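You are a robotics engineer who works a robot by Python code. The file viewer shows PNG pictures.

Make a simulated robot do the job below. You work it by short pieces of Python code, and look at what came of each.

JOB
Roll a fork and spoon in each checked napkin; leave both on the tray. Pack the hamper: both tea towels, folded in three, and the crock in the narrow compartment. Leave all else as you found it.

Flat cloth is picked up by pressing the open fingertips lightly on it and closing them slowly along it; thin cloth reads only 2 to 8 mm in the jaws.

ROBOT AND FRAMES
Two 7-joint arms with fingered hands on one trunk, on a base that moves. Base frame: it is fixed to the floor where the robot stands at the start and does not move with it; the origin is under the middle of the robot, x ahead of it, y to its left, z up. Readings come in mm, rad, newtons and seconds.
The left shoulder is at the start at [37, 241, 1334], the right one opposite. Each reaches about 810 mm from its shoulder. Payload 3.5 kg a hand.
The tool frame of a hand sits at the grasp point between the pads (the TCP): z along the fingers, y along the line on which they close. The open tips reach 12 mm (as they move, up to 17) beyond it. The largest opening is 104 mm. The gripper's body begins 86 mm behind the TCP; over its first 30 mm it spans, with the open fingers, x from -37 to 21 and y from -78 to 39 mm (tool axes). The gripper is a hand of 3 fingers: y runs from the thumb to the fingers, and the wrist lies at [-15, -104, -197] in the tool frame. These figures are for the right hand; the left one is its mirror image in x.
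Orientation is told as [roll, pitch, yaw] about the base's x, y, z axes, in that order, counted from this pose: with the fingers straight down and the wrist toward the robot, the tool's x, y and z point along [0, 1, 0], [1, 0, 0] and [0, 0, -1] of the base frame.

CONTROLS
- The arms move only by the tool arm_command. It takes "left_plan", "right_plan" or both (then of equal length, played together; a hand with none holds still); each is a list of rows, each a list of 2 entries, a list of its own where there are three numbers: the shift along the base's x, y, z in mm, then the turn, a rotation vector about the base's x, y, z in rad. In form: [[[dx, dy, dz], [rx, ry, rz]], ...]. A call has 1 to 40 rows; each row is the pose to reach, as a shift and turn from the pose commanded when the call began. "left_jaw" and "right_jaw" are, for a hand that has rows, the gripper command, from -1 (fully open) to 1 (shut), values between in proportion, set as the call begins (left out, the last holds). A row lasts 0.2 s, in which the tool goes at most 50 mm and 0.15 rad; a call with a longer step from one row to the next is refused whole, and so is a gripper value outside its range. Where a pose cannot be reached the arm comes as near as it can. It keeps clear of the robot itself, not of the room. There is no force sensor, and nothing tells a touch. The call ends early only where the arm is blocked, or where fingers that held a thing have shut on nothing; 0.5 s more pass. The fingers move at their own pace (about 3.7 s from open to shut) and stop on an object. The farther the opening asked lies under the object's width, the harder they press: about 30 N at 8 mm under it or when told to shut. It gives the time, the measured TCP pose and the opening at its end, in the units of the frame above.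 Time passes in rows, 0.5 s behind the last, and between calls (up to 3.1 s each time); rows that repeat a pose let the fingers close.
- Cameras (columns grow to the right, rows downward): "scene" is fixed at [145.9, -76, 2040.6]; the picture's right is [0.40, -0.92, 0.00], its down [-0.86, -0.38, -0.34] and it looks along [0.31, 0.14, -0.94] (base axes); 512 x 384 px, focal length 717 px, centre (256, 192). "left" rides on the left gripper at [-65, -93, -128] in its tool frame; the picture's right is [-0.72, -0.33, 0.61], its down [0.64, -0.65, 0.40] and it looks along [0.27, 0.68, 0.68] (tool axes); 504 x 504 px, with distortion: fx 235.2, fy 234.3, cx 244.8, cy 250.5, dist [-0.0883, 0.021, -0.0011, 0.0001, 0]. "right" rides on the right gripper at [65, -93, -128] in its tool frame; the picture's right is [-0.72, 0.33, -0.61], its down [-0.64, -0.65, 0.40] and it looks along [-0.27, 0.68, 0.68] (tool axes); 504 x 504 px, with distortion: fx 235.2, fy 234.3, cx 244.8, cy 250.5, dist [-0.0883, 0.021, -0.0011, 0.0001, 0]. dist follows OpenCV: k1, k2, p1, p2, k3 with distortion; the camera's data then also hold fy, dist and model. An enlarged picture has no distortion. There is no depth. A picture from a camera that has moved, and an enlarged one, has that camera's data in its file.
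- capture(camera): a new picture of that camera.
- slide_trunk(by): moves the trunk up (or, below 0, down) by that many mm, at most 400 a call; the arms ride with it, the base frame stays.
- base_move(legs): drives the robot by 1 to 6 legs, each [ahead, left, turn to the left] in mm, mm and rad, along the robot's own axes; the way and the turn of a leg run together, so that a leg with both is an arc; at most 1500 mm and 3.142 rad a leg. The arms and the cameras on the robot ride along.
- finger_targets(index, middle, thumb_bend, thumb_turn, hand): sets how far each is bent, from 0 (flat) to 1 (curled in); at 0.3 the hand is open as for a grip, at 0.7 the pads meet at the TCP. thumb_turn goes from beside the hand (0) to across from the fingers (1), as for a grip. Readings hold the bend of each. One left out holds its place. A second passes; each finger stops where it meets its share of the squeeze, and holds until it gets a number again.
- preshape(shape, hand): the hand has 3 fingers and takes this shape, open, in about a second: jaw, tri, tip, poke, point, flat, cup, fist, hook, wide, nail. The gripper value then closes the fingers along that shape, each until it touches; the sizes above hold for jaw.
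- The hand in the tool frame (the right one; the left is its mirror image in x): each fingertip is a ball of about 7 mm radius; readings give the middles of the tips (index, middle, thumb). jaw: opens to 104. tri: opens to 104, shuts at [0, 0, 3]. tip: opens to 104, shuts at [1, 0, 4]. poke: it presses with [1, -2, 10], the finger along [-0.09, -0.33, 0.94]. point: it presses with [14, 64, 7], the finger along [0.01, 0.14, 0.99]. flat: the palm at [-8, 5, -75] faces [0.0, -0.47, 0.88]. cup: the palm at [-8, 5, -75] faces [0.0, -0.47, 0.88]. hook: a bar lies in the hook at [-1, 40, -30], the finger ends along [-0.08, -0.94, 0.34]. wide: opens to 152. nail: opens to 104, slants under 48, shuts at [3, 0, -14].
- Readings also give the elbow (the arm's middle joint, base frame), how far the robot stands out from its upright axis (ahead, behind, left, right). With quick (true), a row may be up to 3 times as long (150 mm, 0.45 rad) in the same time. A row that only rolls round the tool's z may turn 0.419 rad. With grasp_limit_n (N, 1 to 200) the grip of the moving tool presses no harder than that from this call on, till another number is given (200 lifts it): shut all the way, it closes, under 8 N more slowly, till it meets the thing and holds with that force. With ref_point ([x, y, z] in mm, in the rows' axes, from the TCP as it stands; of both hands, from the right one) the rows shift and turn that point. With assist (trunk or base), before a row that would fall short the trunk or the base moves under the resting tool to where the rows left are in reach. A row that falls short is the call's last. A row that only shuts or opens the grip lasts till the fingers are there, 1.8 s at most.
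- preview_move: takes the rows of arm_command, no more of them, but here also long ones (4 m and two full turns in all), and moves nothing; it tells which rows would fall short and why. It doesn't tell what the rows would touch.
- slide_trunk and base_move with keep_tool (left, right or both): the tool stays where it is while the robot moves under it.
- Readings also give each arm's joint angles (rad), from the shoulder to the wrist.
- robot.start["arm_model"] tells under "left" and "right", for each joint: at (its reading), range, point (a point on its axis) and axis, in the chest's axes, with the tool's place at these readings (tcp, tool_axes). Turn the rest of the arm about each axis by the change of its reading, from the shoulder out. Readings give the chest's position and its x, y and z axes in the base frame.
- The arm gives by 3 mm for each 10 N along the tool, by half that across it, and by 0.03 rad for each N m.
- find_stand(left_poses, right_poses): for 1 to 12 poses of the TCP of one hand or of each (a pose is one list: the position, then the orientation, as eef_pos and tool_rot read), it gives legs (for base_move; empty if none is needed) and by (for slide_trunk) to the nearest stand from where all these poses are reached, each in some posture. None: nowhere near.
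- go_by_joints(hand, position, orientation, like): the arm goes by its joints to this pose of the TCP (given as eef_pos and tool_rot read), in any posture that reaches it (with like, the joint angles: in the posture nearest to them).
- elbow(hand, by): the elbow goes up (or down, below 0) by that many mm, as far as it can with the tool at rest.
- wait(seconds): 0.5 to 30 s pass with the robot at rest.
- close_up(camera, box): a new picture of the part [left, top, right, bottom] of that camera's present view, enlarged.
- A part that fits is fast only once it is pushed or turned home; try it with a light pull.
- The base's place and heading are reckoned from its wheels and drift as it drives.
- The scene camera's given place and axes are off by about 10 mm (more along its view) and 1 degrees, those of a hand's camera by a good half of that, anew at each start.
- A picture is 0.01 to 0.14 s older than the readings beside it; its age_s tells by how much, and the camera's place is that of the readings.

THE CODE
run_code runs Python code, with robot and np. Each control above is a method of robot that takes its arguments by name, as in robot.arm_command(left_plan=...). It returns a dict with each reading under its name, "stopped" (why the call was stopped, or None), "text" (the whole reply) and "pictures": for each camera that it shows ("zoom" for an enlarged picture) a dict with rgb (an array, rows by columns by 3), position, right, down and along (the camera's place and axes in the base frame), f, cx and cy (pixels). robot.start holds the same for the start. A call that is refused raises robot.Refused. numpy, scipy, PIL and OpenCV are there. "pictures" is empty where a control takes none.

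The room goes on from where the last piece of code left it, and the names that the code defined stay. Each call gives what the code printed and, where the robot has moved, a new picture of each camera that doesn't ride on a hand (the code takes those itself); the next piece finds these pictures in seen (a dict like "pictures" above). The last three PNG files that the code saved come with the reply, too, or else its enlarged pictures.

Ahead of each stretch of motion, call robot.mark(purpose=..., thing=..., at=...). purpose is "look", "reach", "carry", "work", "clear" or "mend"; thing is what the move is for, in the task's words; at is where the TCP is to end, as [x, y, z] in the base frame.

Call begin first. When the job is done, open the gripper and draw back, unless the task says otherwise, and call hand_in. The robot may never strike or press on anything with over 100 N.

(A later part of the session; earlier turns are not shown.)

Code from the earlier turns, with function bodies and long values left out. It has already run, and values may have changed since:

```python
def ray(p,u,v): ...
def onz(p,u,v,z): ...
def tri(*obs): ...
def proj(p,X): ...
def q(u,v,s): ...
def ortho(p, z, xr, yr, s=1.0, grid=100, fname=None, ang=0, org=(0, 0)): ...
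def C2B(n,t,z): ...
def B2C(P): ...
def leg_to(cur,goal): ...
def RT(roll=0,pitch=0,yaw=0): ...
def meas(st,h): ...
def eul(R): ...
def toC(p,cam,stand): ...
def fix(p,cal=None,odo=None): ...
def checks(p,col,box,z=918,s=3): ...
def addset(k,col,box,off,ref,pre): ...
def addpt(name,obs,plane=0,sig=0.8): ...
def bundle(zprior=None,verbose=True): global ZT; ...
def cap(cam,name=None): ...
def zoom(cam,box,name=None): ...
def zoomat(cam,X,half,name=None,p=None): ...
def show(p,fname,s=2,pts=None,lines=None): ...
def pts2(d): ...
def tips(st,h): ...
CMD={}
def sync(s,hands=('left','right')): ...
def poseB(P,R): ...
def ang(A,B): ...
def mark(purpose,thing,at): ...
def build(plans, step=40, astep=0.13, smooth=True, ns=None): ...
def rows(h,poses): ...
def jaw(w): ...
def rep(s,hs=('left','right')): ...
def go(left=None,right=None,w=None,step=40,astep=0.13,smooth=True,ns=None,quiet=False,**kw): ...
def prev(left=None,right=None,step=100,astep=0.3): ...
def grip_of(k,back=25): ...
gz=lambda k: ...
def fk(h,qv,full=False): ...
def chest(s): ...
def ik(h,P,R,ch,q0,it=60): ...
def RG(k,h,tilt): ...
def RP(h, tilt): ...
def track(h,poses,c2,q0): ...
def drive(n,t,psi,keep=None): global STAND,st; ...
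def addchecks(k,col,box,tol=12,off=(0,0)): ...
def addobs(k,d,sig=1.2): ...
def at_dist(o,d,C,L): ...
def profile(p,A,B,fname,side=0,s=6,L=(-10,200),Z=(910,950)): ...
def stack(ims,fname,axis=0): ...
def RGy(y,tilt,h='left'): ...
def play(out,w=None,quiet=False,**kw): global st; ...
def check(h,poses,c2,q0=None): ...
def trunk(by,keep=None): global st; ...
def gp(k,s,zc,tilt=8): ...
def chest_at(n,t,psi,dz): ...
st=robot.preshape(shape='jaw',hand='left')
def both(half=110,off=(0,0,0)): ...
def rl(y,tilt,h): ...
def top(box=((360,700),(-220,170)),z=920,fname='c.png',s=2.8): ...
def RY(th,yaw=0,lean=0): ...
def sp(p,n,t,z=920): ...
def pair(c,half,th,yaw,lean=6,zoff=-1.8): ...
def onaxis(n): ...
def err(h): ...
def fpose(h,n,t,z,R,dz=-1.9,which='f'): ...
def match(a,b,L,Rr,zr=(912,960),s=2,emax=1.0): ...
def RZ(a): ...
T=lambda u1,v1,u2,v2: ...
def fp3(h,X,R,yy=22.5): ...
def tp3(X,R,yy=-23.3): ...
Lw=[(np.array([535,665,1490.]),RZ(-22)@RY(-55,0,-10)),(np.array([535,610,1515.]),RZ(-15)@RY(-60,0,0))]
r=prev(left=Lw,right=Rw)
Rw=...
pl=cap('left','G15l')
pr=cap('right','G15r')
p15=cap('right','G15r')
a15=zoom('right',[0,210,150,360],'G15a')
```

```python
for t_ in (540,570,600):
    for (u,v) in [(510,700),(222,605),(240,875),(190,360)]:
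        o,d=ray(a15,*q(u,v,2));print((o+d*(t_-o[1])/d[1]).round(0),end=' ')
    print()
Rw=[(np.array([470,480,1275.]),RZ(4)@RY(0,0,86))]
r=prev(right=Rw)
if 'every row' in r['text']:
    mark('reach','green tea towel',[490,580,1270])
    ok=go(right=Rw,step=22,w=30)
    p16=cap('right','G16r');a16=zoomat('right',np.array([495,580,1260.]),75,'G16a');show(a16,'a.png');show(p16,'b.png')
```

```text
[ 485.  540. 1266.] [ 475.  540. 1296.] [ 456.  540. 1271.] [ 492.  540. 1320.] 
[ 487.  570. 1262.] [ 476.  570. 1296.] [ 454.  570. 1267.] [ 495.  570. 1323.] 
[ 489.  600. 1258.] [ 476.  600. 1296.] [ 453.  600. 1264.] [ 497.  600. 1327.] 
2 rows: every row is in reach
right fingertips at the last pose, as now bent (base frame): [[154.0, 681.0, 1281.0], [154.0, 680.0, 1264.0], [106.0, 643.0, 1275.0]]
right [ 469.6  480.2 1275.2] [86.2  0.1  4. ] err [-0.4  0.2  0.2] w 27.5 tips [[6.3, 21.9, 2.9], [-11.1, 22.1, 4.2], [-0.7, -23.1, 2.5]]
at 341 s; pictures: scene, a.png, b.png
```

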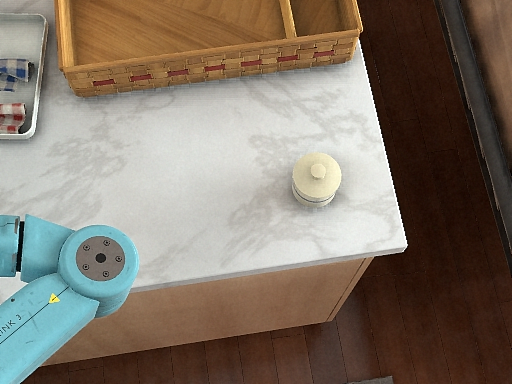

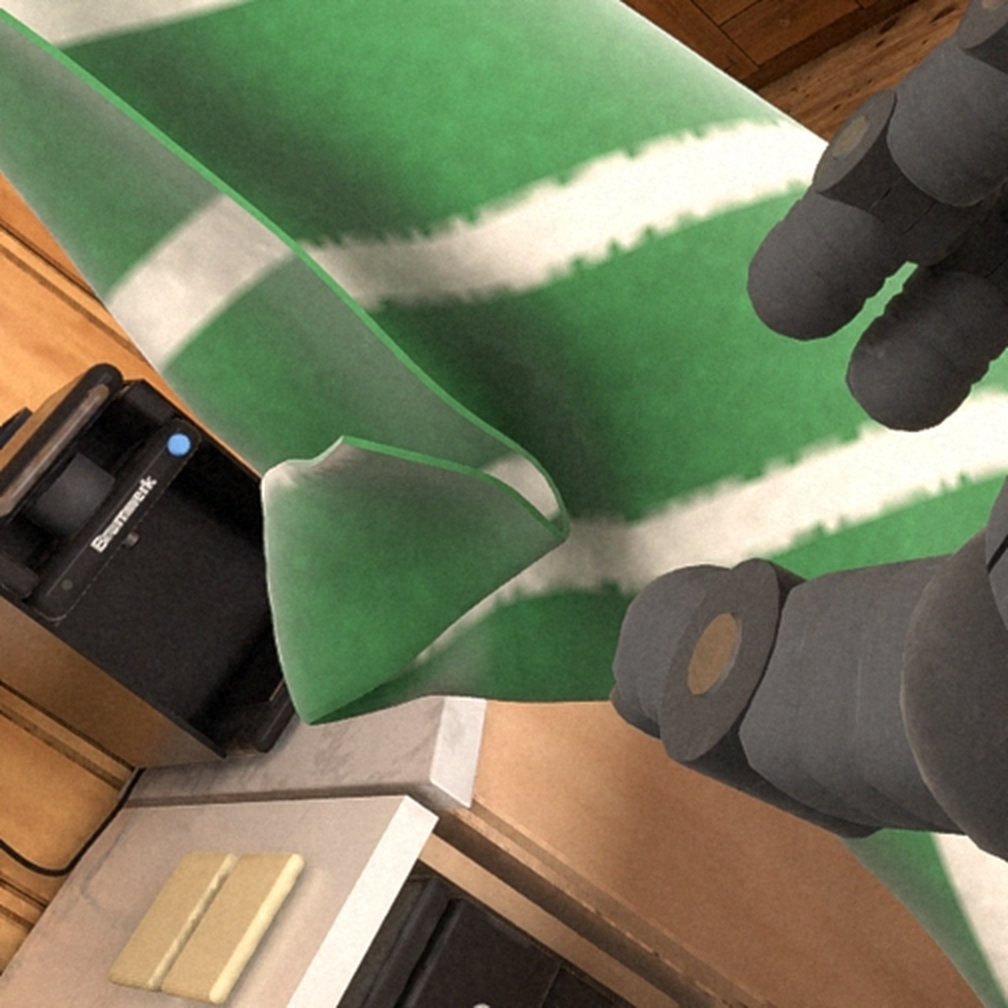

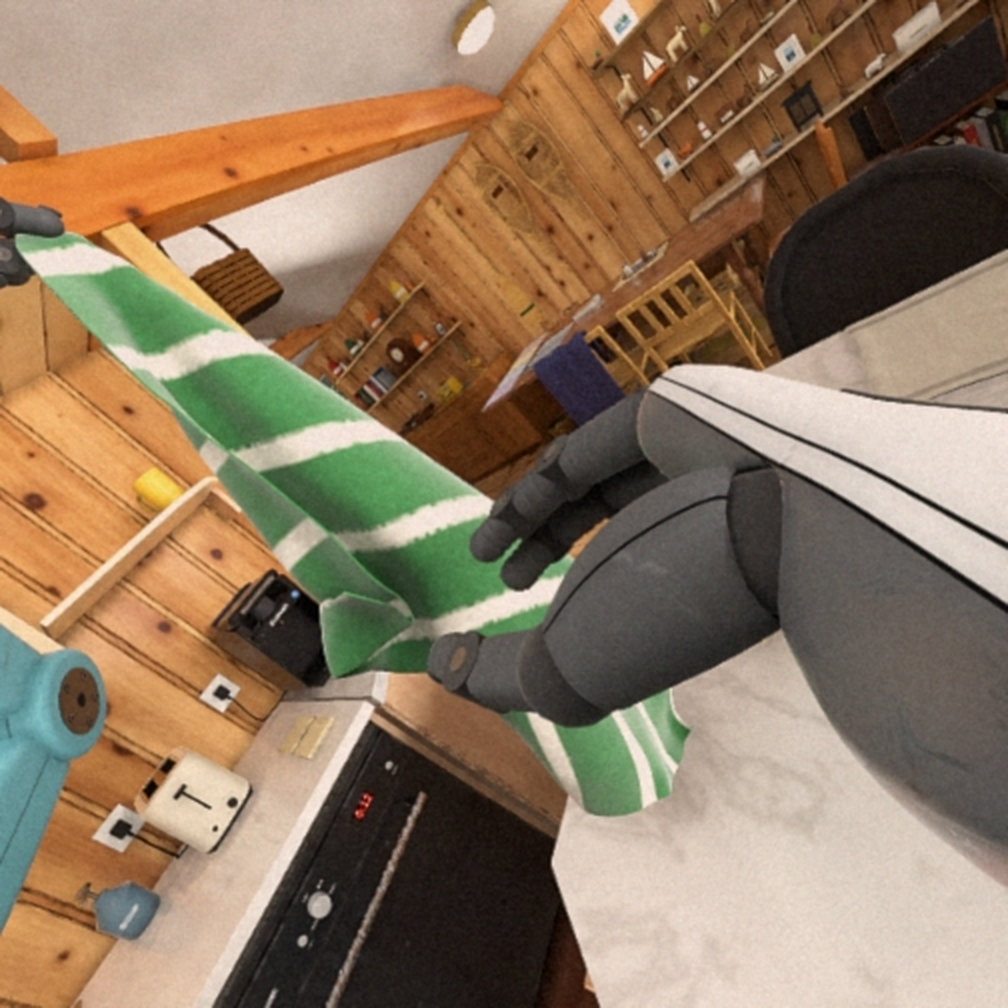

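```python
for nm,v in {'corner':(222,605,343,440),'crease':(495,735,566,537),'hyp end':(240,875,308,722),'k2 top edge':(146,322,226,197),'k2 bot edge':(226,398,294,252),'k1 top edge':(478,630,520,455),'k2 top sil':(90,388,103,300),'k2 bot sil':(155,468,163,376),'bump':(258,598,266,472)}.items(): print(nm,*tri((a15,*q(*v[:2],2)),(a16,*q(*v[2:],2))))
print(a16['position'])
for v in [(210,650,462,622),(150,540,365,535)]: print(*tri((p15,*q(*v[:2],2)),(p16,*q(*v[2:],2))))
a=zoomat('right',np.array([500,590,1380.]),75,'G16b');show(a,'a.png')
```

```text
corner [ 475.322  560.19  1295.501] [0.3, 0.3]
crease [ 481.654  553.298 1261.297] [0.4, 0.4]
hyp end [ 452.489  599.418 1264.323] [0.1, 0.1]
k2 top edge [ 494.148  563.308 1329.153] [0.2, 0.2]
k2 bot edge [ 493.295  561.902 1316.586] [0.2, 0.2]
k1 top edge [ 489.903  558.469 1272.637] [0.9, 0.9]
k2 top sil [ 486.988  602.394 1330.129] [0.7, 0.7]
k2 bot sil [ 483.897  603.363 1315.822] [1.3, 1.3]
bump [ 479.333  598.654 1293.383] [0.4, 0.4]
[ 390.587  356.004 1345.71 ]
[ 497.75   550.185 1239.953] [0.9, 0.9]
[ 523.733  594.708 1295.205] [1.4, 1.4]
at 341 s; pictures: a.png
```

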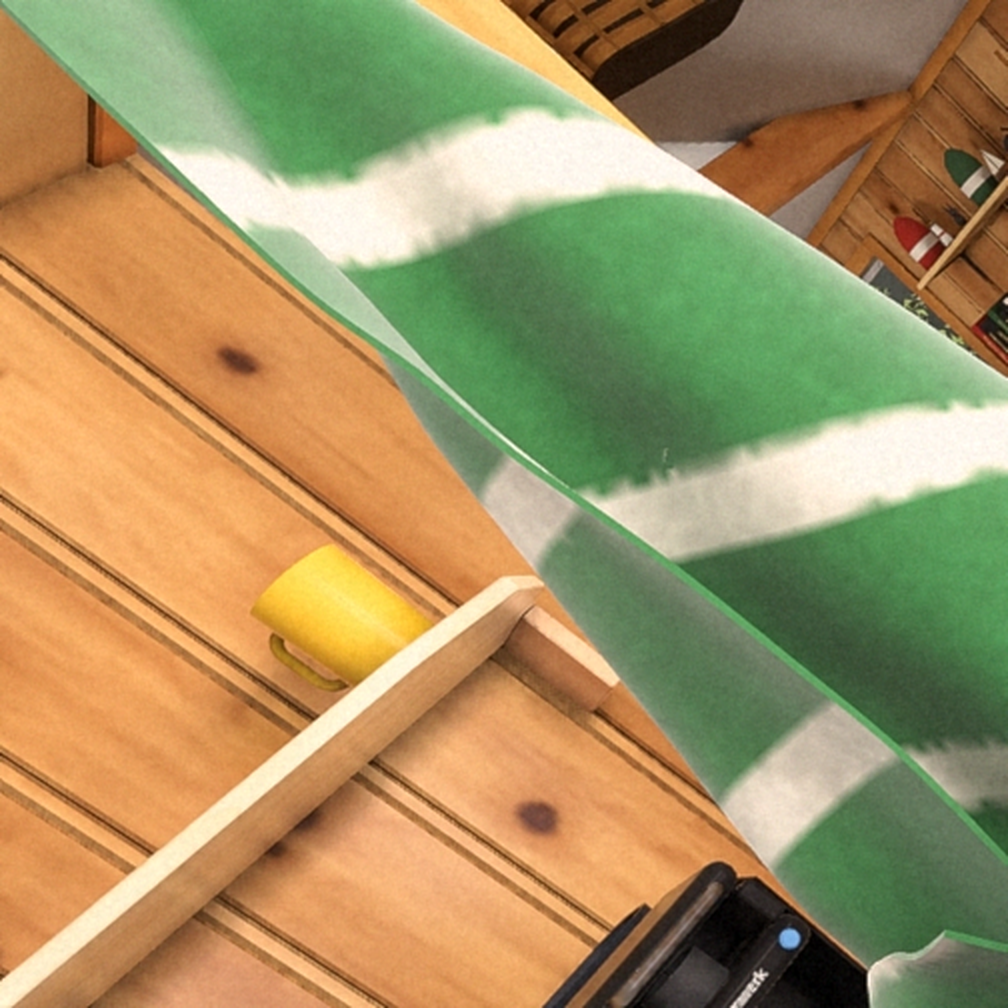

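```python
for v in [(742,322,628,155),(735,405,618,245),(693,417,578,262),(840,665,742,478),(545,368,466,214),(400,358,365,235),(960,735,815,530)]: print(*tri((a15,*q(*v[:2],2)),(a16,*q(*v[2:],2))))
a16b=zoomat('right',np.array([495,580,1260.]),75);print(np.abs(a16b['rgb'].astype(int)-a16['rgb']).mean());show(a16b,'a.png',pts=[[475.3,560.2,1295.5],[494.1,563.3,1329.2],[481.7,553.3,1261.3]])
```

```text
[ 544.275  557.069 1284.15 ] [0.3, 0.3]
[ 537.154  568.467 1273.55 ] [0.8, 0.8]
[ 532.965  574.685 1275.956] [0.6, 0.6]
[ 519.311  571.041 1229.396] [0.6, 0.6]
[ 523.748  573.024 1296.694] [0.4, 0.4]
[ 511.601  576.813 1308.492] [1.1, 1.1]
[ 526.945  582.188 1202.442] [1.1, 1.1]
5.401940560174687
at 341 s; pictures: a.png
```

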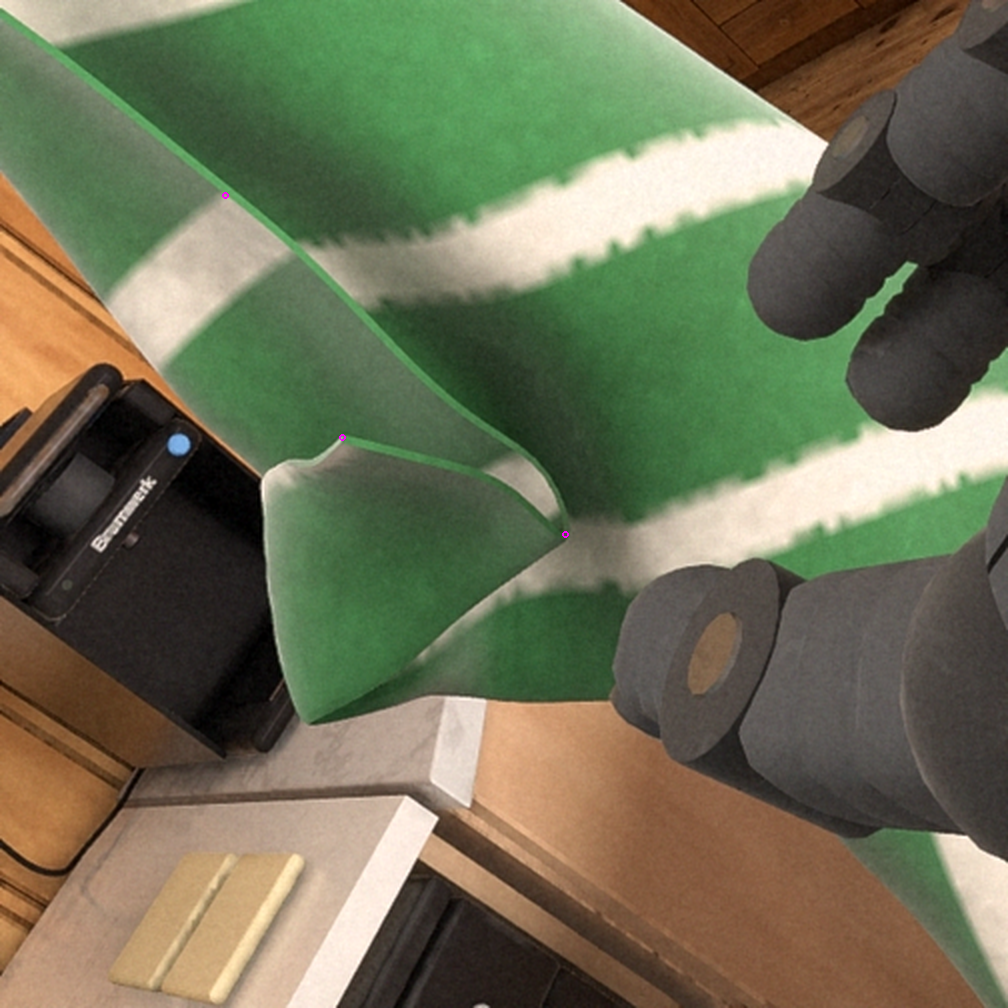

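```python
Rg=RZ(10)@RY(0,0,88)
ok=go(right=[(np.array([490,525,1322.]),Rg),(np.array([492,550,1324.]),Rg),(np.array([490.5,569,1324.]),Rg)],step=[15,10,7],w=15)
a=zoomat('right',CMD['right'][0]+[0,0,-25],75,'G17a');show(a,'a.png',pts=[[475.3,560.2,1295.5],[494.1,563.3,1329.2],[481.7,553.3,1261.3]])
```

```text
right [ 489.8  570.1 1324. ] [88.   0.  10.1] err [-0.7  1.1  0. ] w 13.5 tips [[5.7, 13.5, 4.1], [-10.8, 14.8, 4.0], [0.3, -15.7, 2.3]]
at 344 s; pictures: scene, a.png
```

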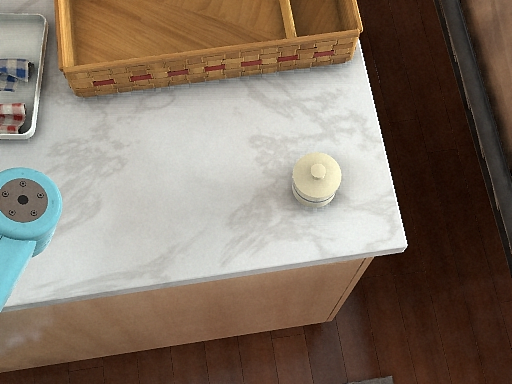

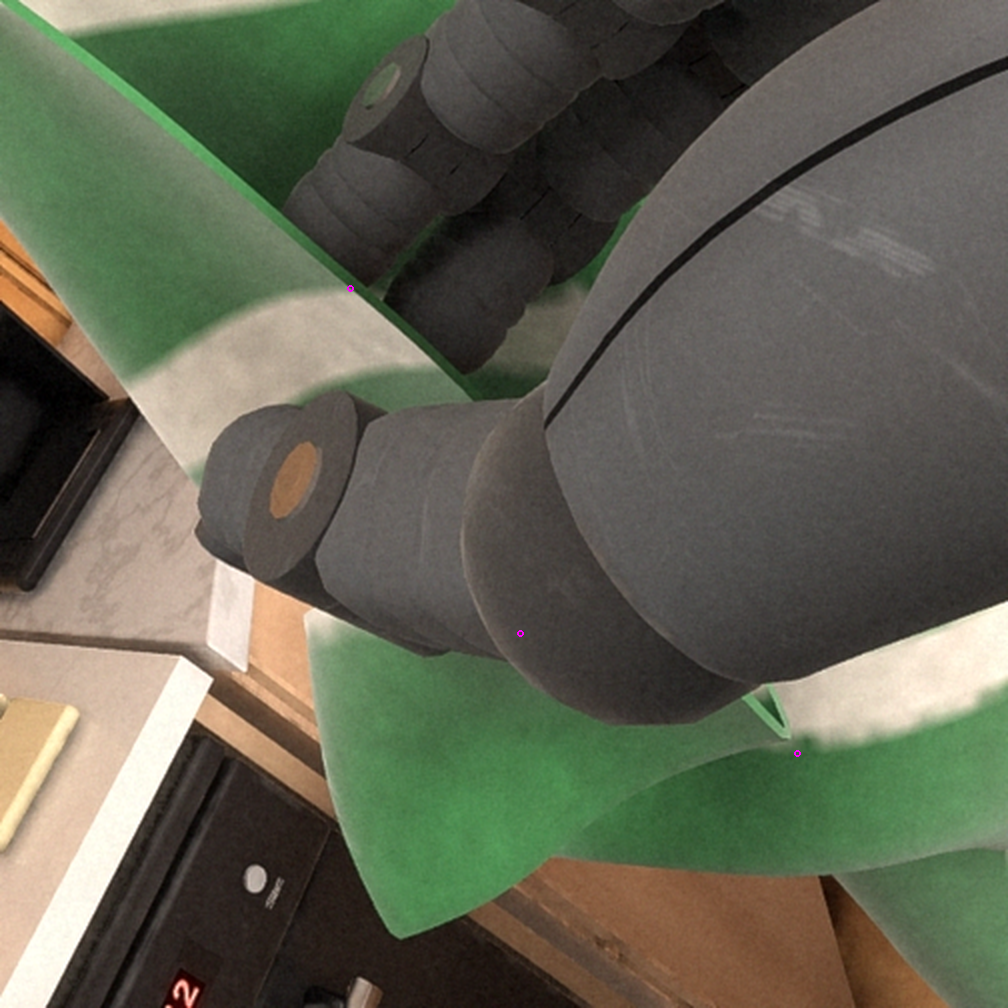

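```python
mark('work','green tea towel',[486,568,1238])
ok=go(right=[(np.array([492.5,572,1321.]),Rg)],ns=[4],w=6)
ok=go(right=[(np.array([493,572,1305.]),Rg),(np.array([491,571,1285.]),Rg),(np.array([489,569,1268.]),Rg)],step=7)
a=zoomat('right',CMD['right'][0]+[0,0,-15],75,'G18a');show(a,'a.png',pts=[[475.3,560.2,1295.5],[494.1,563.3,1329.2],[481.7,553.3,1261.3]])
```

```text
right [ 492.7  572.5 1320.6] [88.   0.  10.1] err [ 0.2  0.5 -0.4] w 7.6 tips [[6.3, 8.0, 2.2], [-11.1, 7.0, 1.6], [-0.8, -4.0, 0.5]]
right [ 489.   569.6 1268.1] [88.  0. 10.] err [0.  0.6 0.1] w 2.4 tips [[5.0, 7.0, 3.9], [-11.0, 9.0, 3.9], [-0.1, -7.6, 3.4]]
at 348 s; pictures: scene, a.png
```

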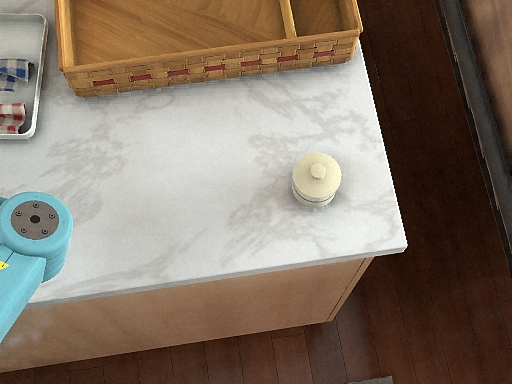

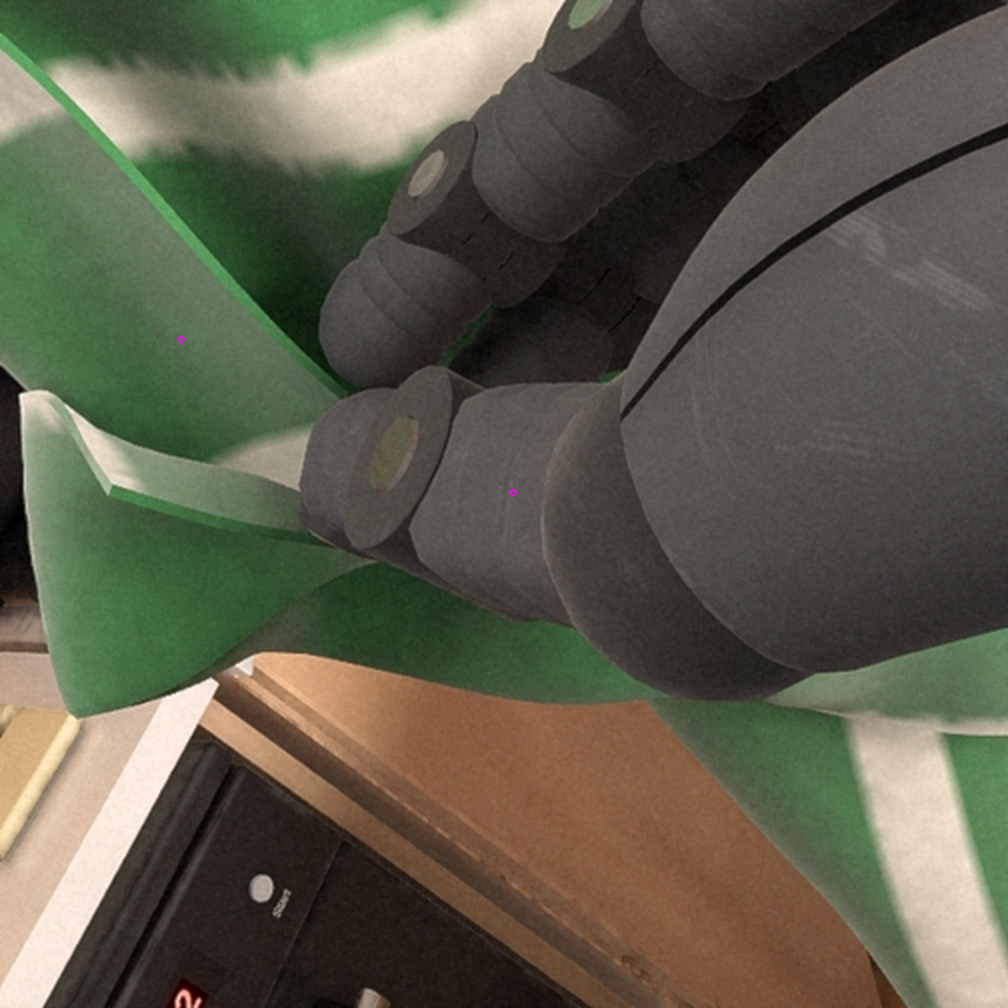

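```python
rest=np.array([[475.3,560.2,1295.5],[494.1,563.3,1329.2],[493.3,561.9,1316.6],[481.7,553.3,1261.3],[452.5,599.4,1264.3],[544.3,557.1,1284.2],[533,574.7,1276],[523.7,573,1296.7],[511.6,576.8,1308.5],[519.3,571,1229.4],[527,582,1202.4]])
a=zoomat('right',CMD['right'][0]+[0,0,10],120,'G18b');show(a,'a.png',pts=rest,lines=[np.array([p,p+[0,20,0]]) for p in rest])
pl=cap('left','G18l');show(pl,'b.png')
```

```text
at 349 s; pictures: a.png, b.png
```

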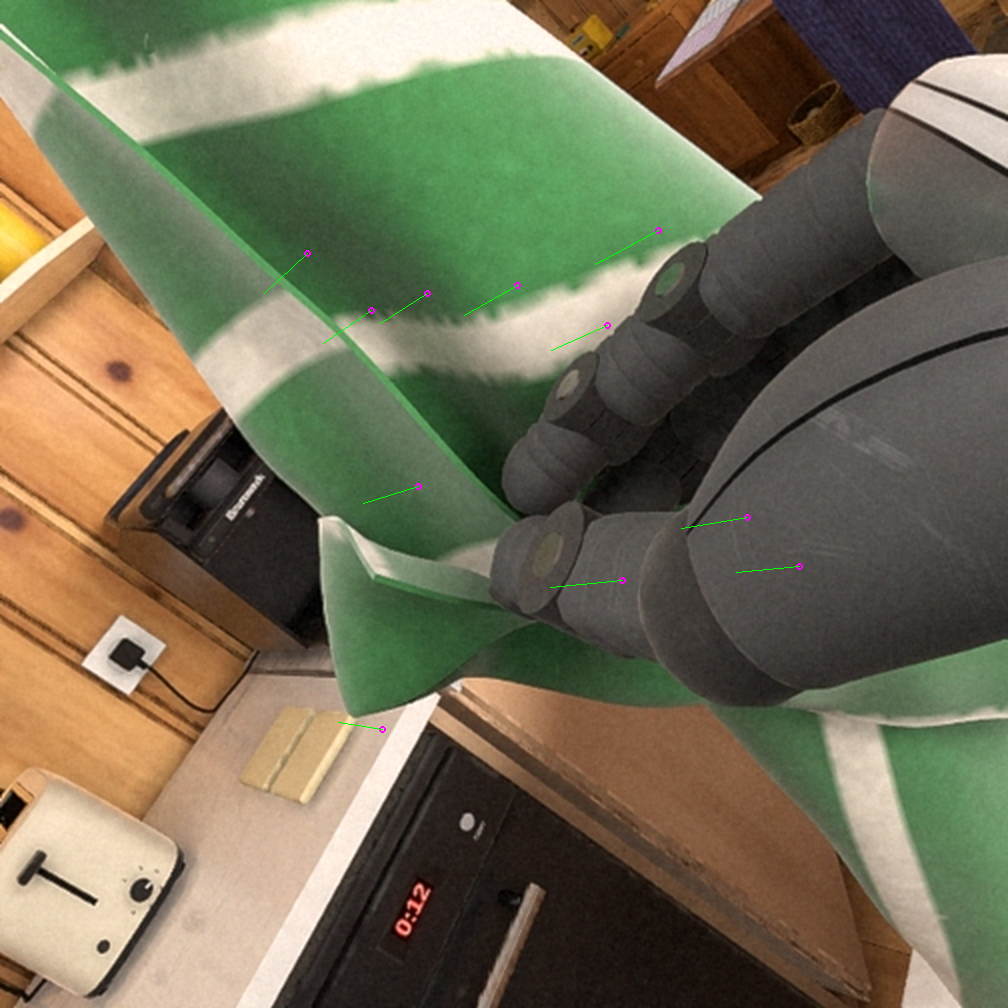

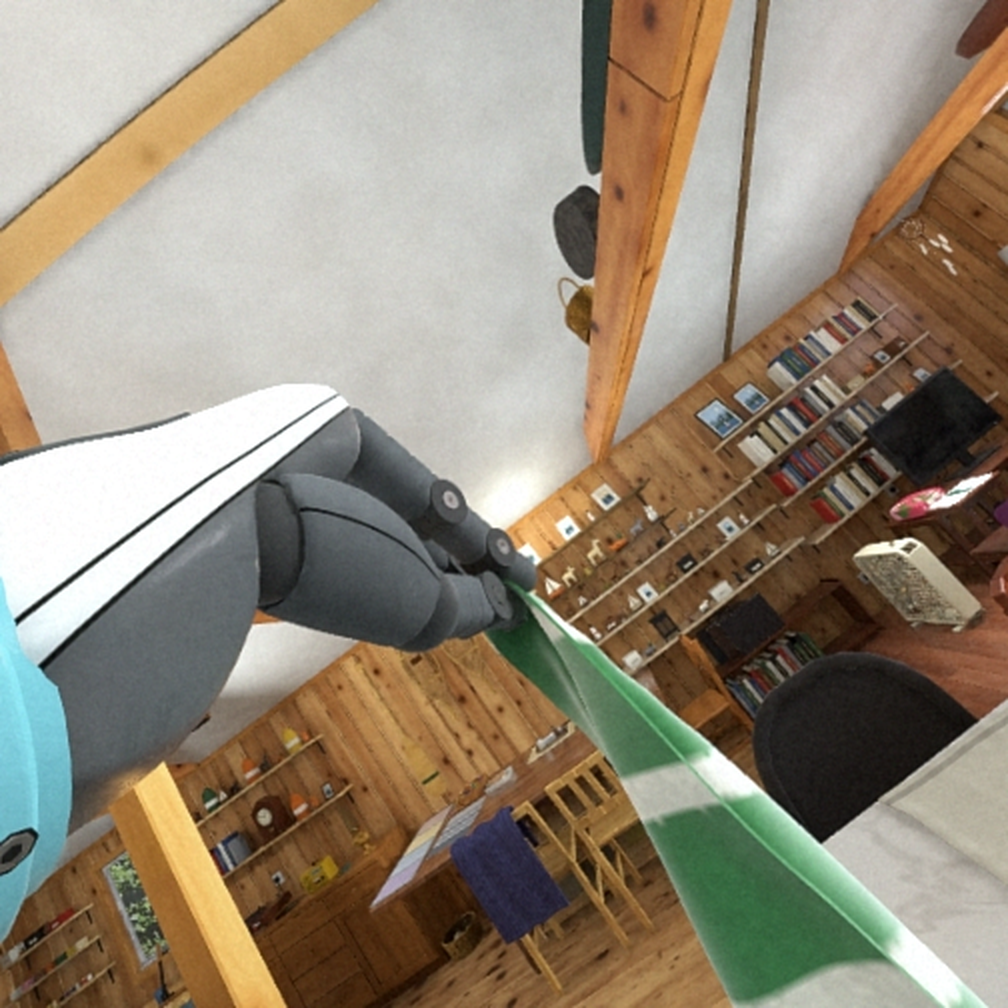

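```python
Rg=RZ(-10)@RY(0,0,88)
ok=go(right=[(np.array([485,569,1271.]),Rg)],ns=[5],w=14)
a=zoomat('right',CMD['right'][0]+[0,0,5],100,'G19a');show(a,'a.png',pts=rest,lines=[np.array([p,p+[0,20,0]]) for p in rest])
```

```text
right [ 484.1  569.8 1271.3] [ 87.8   0.1 -10.1] err [-0.9  0.8  0.3] w 14.6 tips [[6.6, 13.5, 3.5], [-11.1, 14.0, 4.1], [-0.2, -13.7, 2.6]]
at 350 s; pictures: scene, a.png
```

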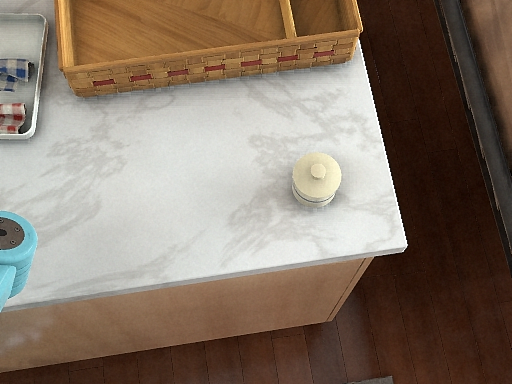

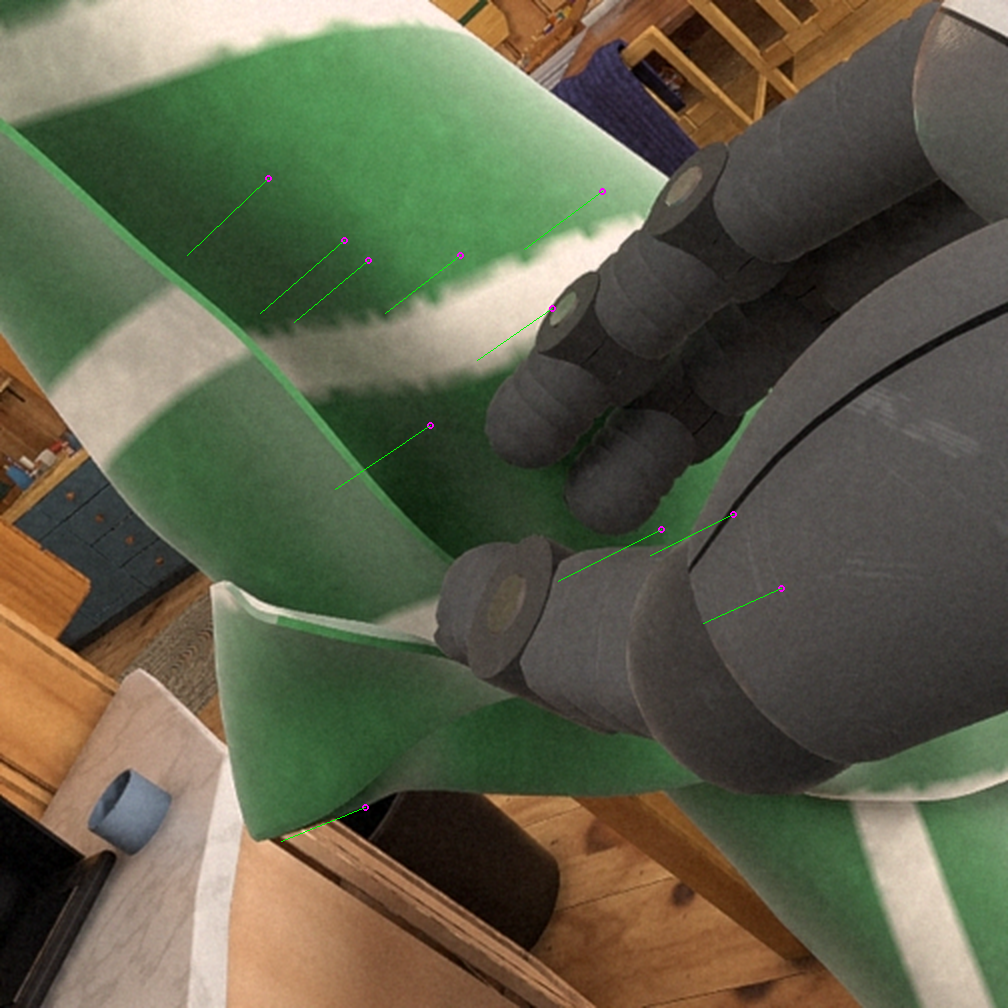

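```python
mark('mend','green tea towel',[490,571,1320])
ok=go(right=[(np.array([486,568,1290.]),Rg),(np.array([490.5,568,1322.]),Rg)],step=9,w=17)
a=zoomat('right',CMD['right'][0]+[0,0,-25],100,'G20a');show(a,'a.png',pts=rest,lines=[np.array([p,p+[0,20,0]]) for p in rest])
print(st["right joints allow a turn about the tool's z of"],st['right_joint angles'])
```

```text
right [ 490.3  569.5 1322.4] [ 87.8   0.1 -10. ] err [-0.2  1.5  0.4] w 18.4 tips [[6.0, 16.5, 4.3], [-10.5, 16.5, 3.0], [0.2, -16.7, 2.8]]
[1.222, -6.109] [1.127, 0.328, -1.004, 2.421, 0.188, -1.272, 2.468]
at 353 s; pictures: scene, a.png
```

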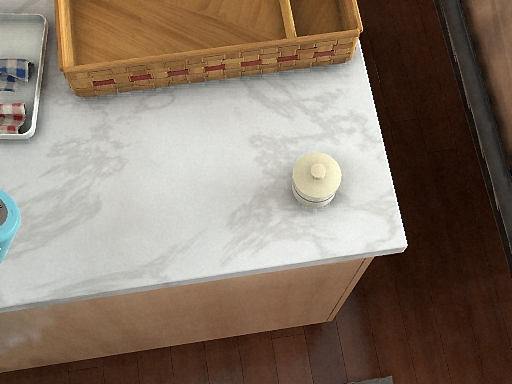

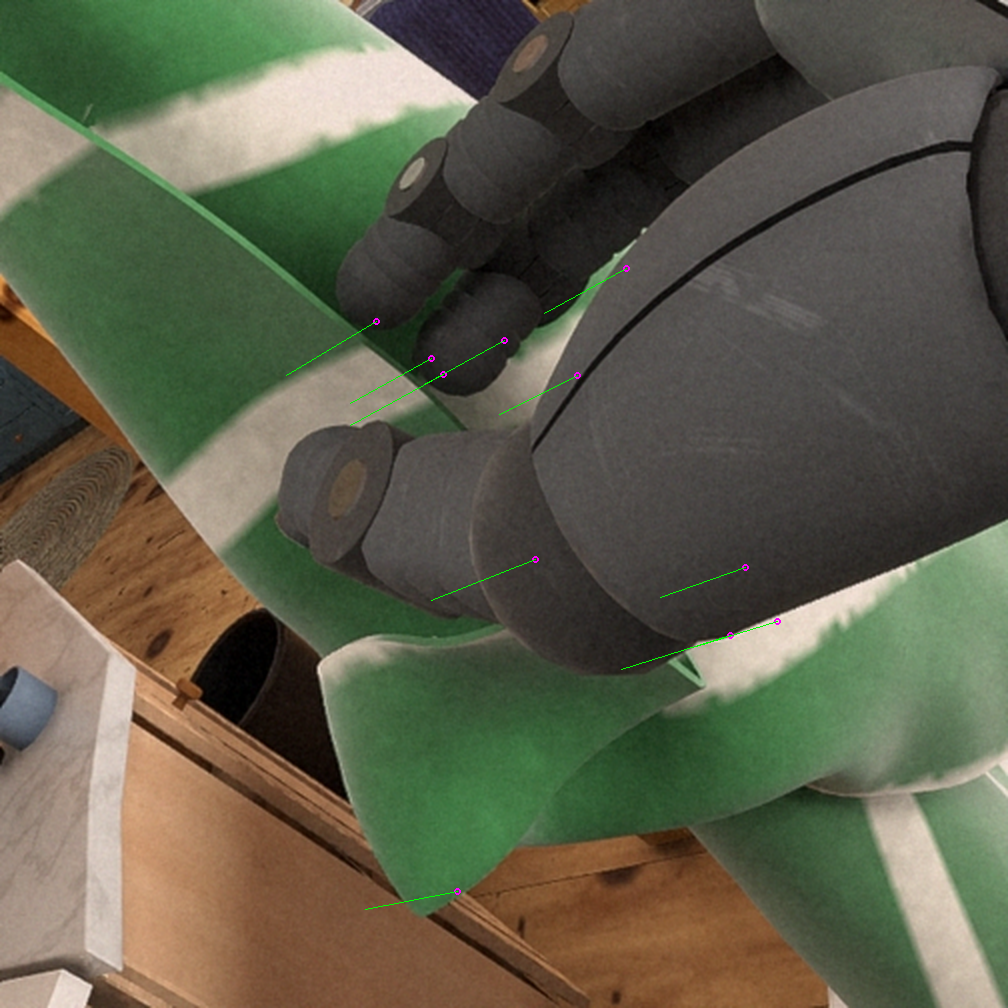

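```python
Rg=RZ(-4)@RY(0,0,88)
ok=go(right=[(np.array([484,577,1322.]),Rg)],ns=[3])
a=zoomat('right',CMD['right'][0],70);show(a,'b.png')
ok=go(right=[(np.array([485,577,1322.]),Rg)],ns=[8],w=0,grasp_limit_n=1.5)
a=zoomat('right',CMD['right'][0]+[0,0,-10],70,'G21a');show(a,'a.png')
```

```text
right [ 483.5  578.2 1322. ] [88.1  0.1 -4. ] err [-0.5  1.2  0. ] w 18.4 tips [[6.0, 16.5, 4.3], [-10.5, 16.5, 3.0], [0.2, -16.7, 2.8]]
right [ 484.6  578.  1322.3] [88.1  0.1 -4. ] err [-0.4  1.   0.3] w 0.0 tips [[5.4, 2.0, 3.9], [-11.6, -0.5, 4.3], [0.2, -9.6, 4.1]]
at 358 s; pictures: scene, b.png, a.png
```

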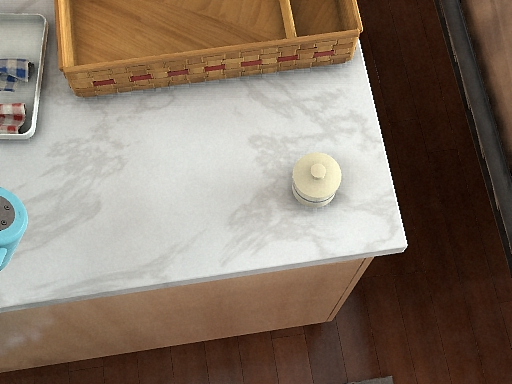

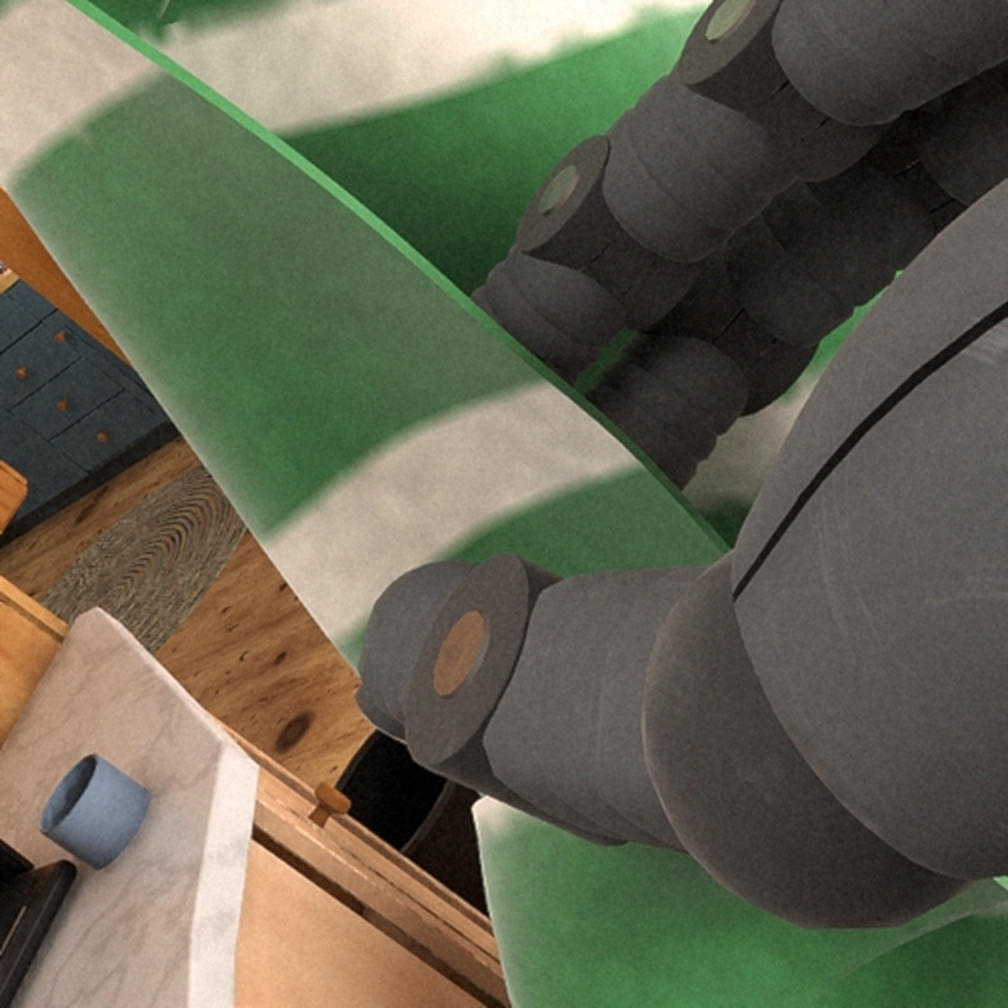

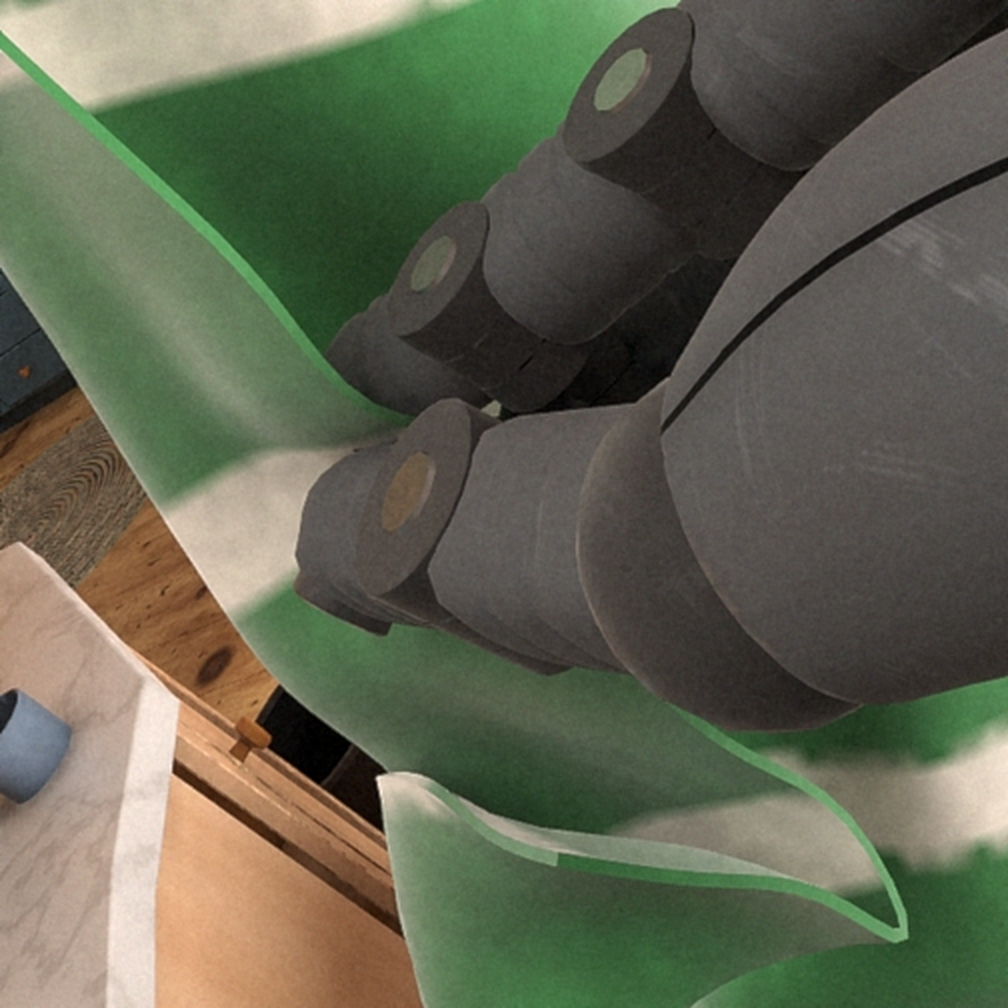

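```python
mark('work','green tea towel',[480,572,1238])
e0=err('left').copy()
ok=go(right=[(np.array([482,575,1297.]),Rg)],step=5)
print('left err change',(err('left')-e0).round(1),st['left_fingertips'])
a=zoomat('right',CMD['right'][0]+[0,0,-5],70,'G22a');show(a,'a.png')
b=zoomat('left',CMD['left'][0],60);show(b,'b.png')
```

```text
right [ 481.6  576.4 1300.2] [88.4 -0.1 -4. ] err [-0.4  1.4  3.2] w 0.0 tips [[6.1, 2.9, 3.9], [-11.0, -1.3, 4.1], [2.8, -11.3, 3.9]]
left err change [ 0.1 -0.2 -1.6] [[-9.0, 0.4, 2.3], [11.5, -1.2, 3.6], [0.2, -6.4, 3.1]]
at 361 s; pictures: scene, a.png, b.png
```

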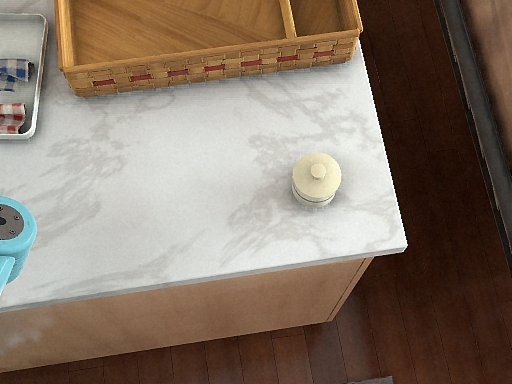

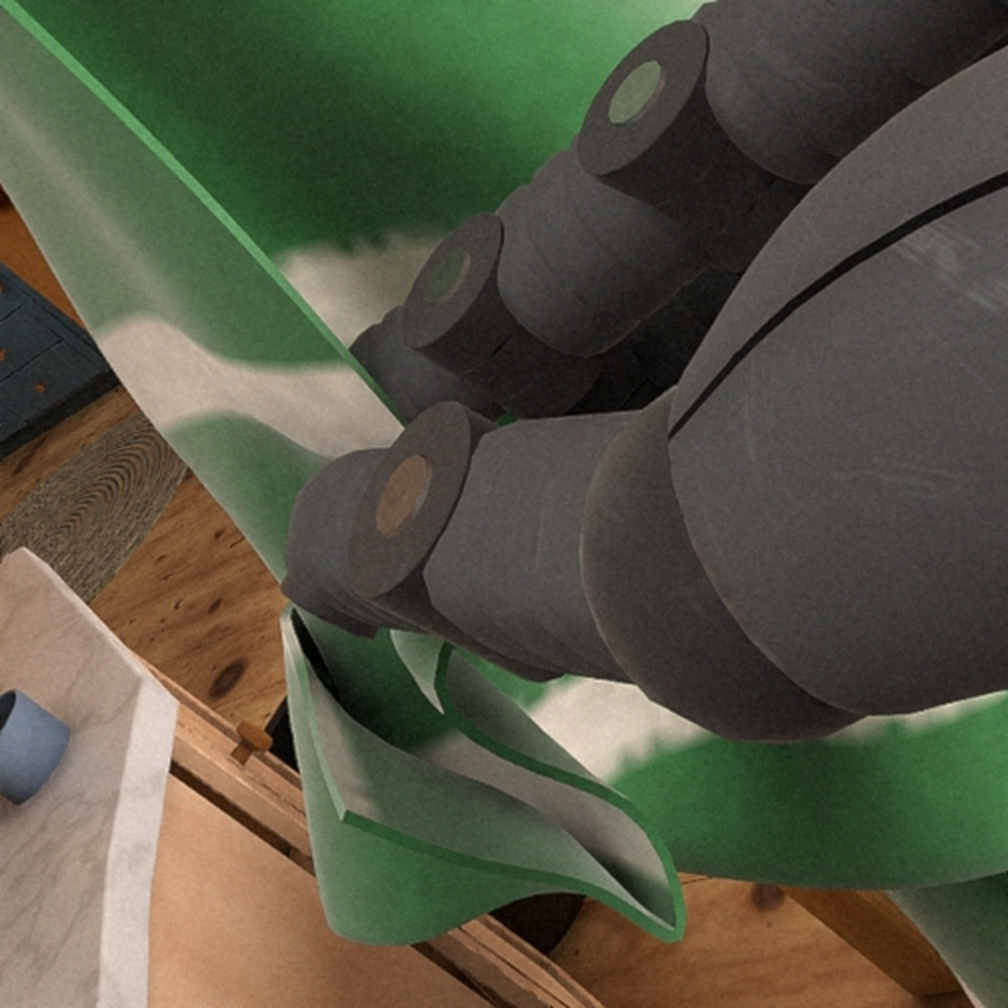

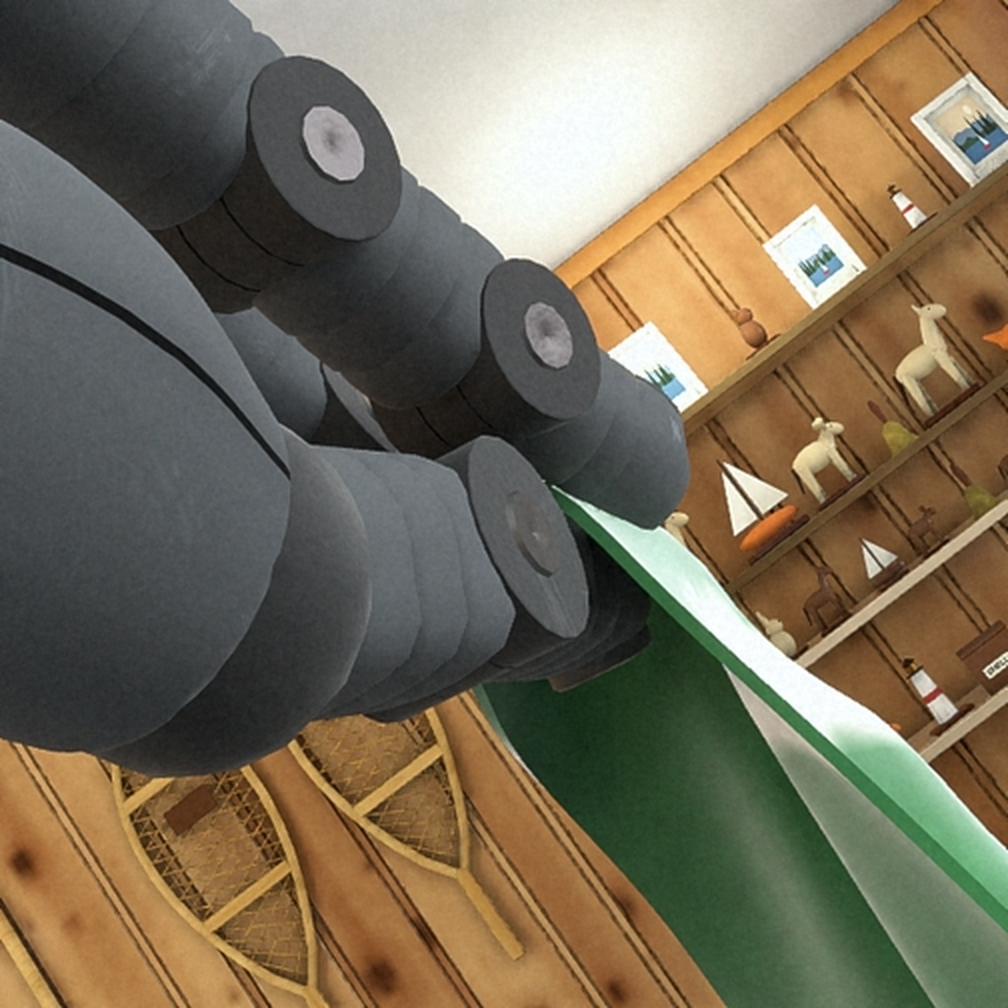

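```python
ok=go(right=[(np.array([482,576,1300.]),Rg)],ns=[3],w=9)
a=zoomat('right',CMD['right'][0]+[0,0,-5],70);show(a,'b.png')
ok=go(right=[(np.array([480,575,1275.]),Rg),(np.array([479,574,1259.]),Rg)],step=6)
a=zoomat('right',CMD['right'][0]+[0,0,-5],70,'G23a');show(a,'a.png')
```

```text
right [ 481.4  576.5 1299.5] [88.1  0.1 -4. ] err [-0.6  0.5 -0.5] w 10.0 tips [[5.1, 12.0, 3.9], [-10.4, 12.2, 3.8], [0.4, -12.8, 3.0]]
right [ 478.6  575.1 1259.4] [88.1  0.1 -4. ] err [-0.4  1.1  0.4] w 10.0 tips [[5.1, 12.0, 3.9], [-10.4, 12.2, 3.8], [0.4, -12.8, 3.0]]
at 365 s; pictures: scene, b.png, a.png
```

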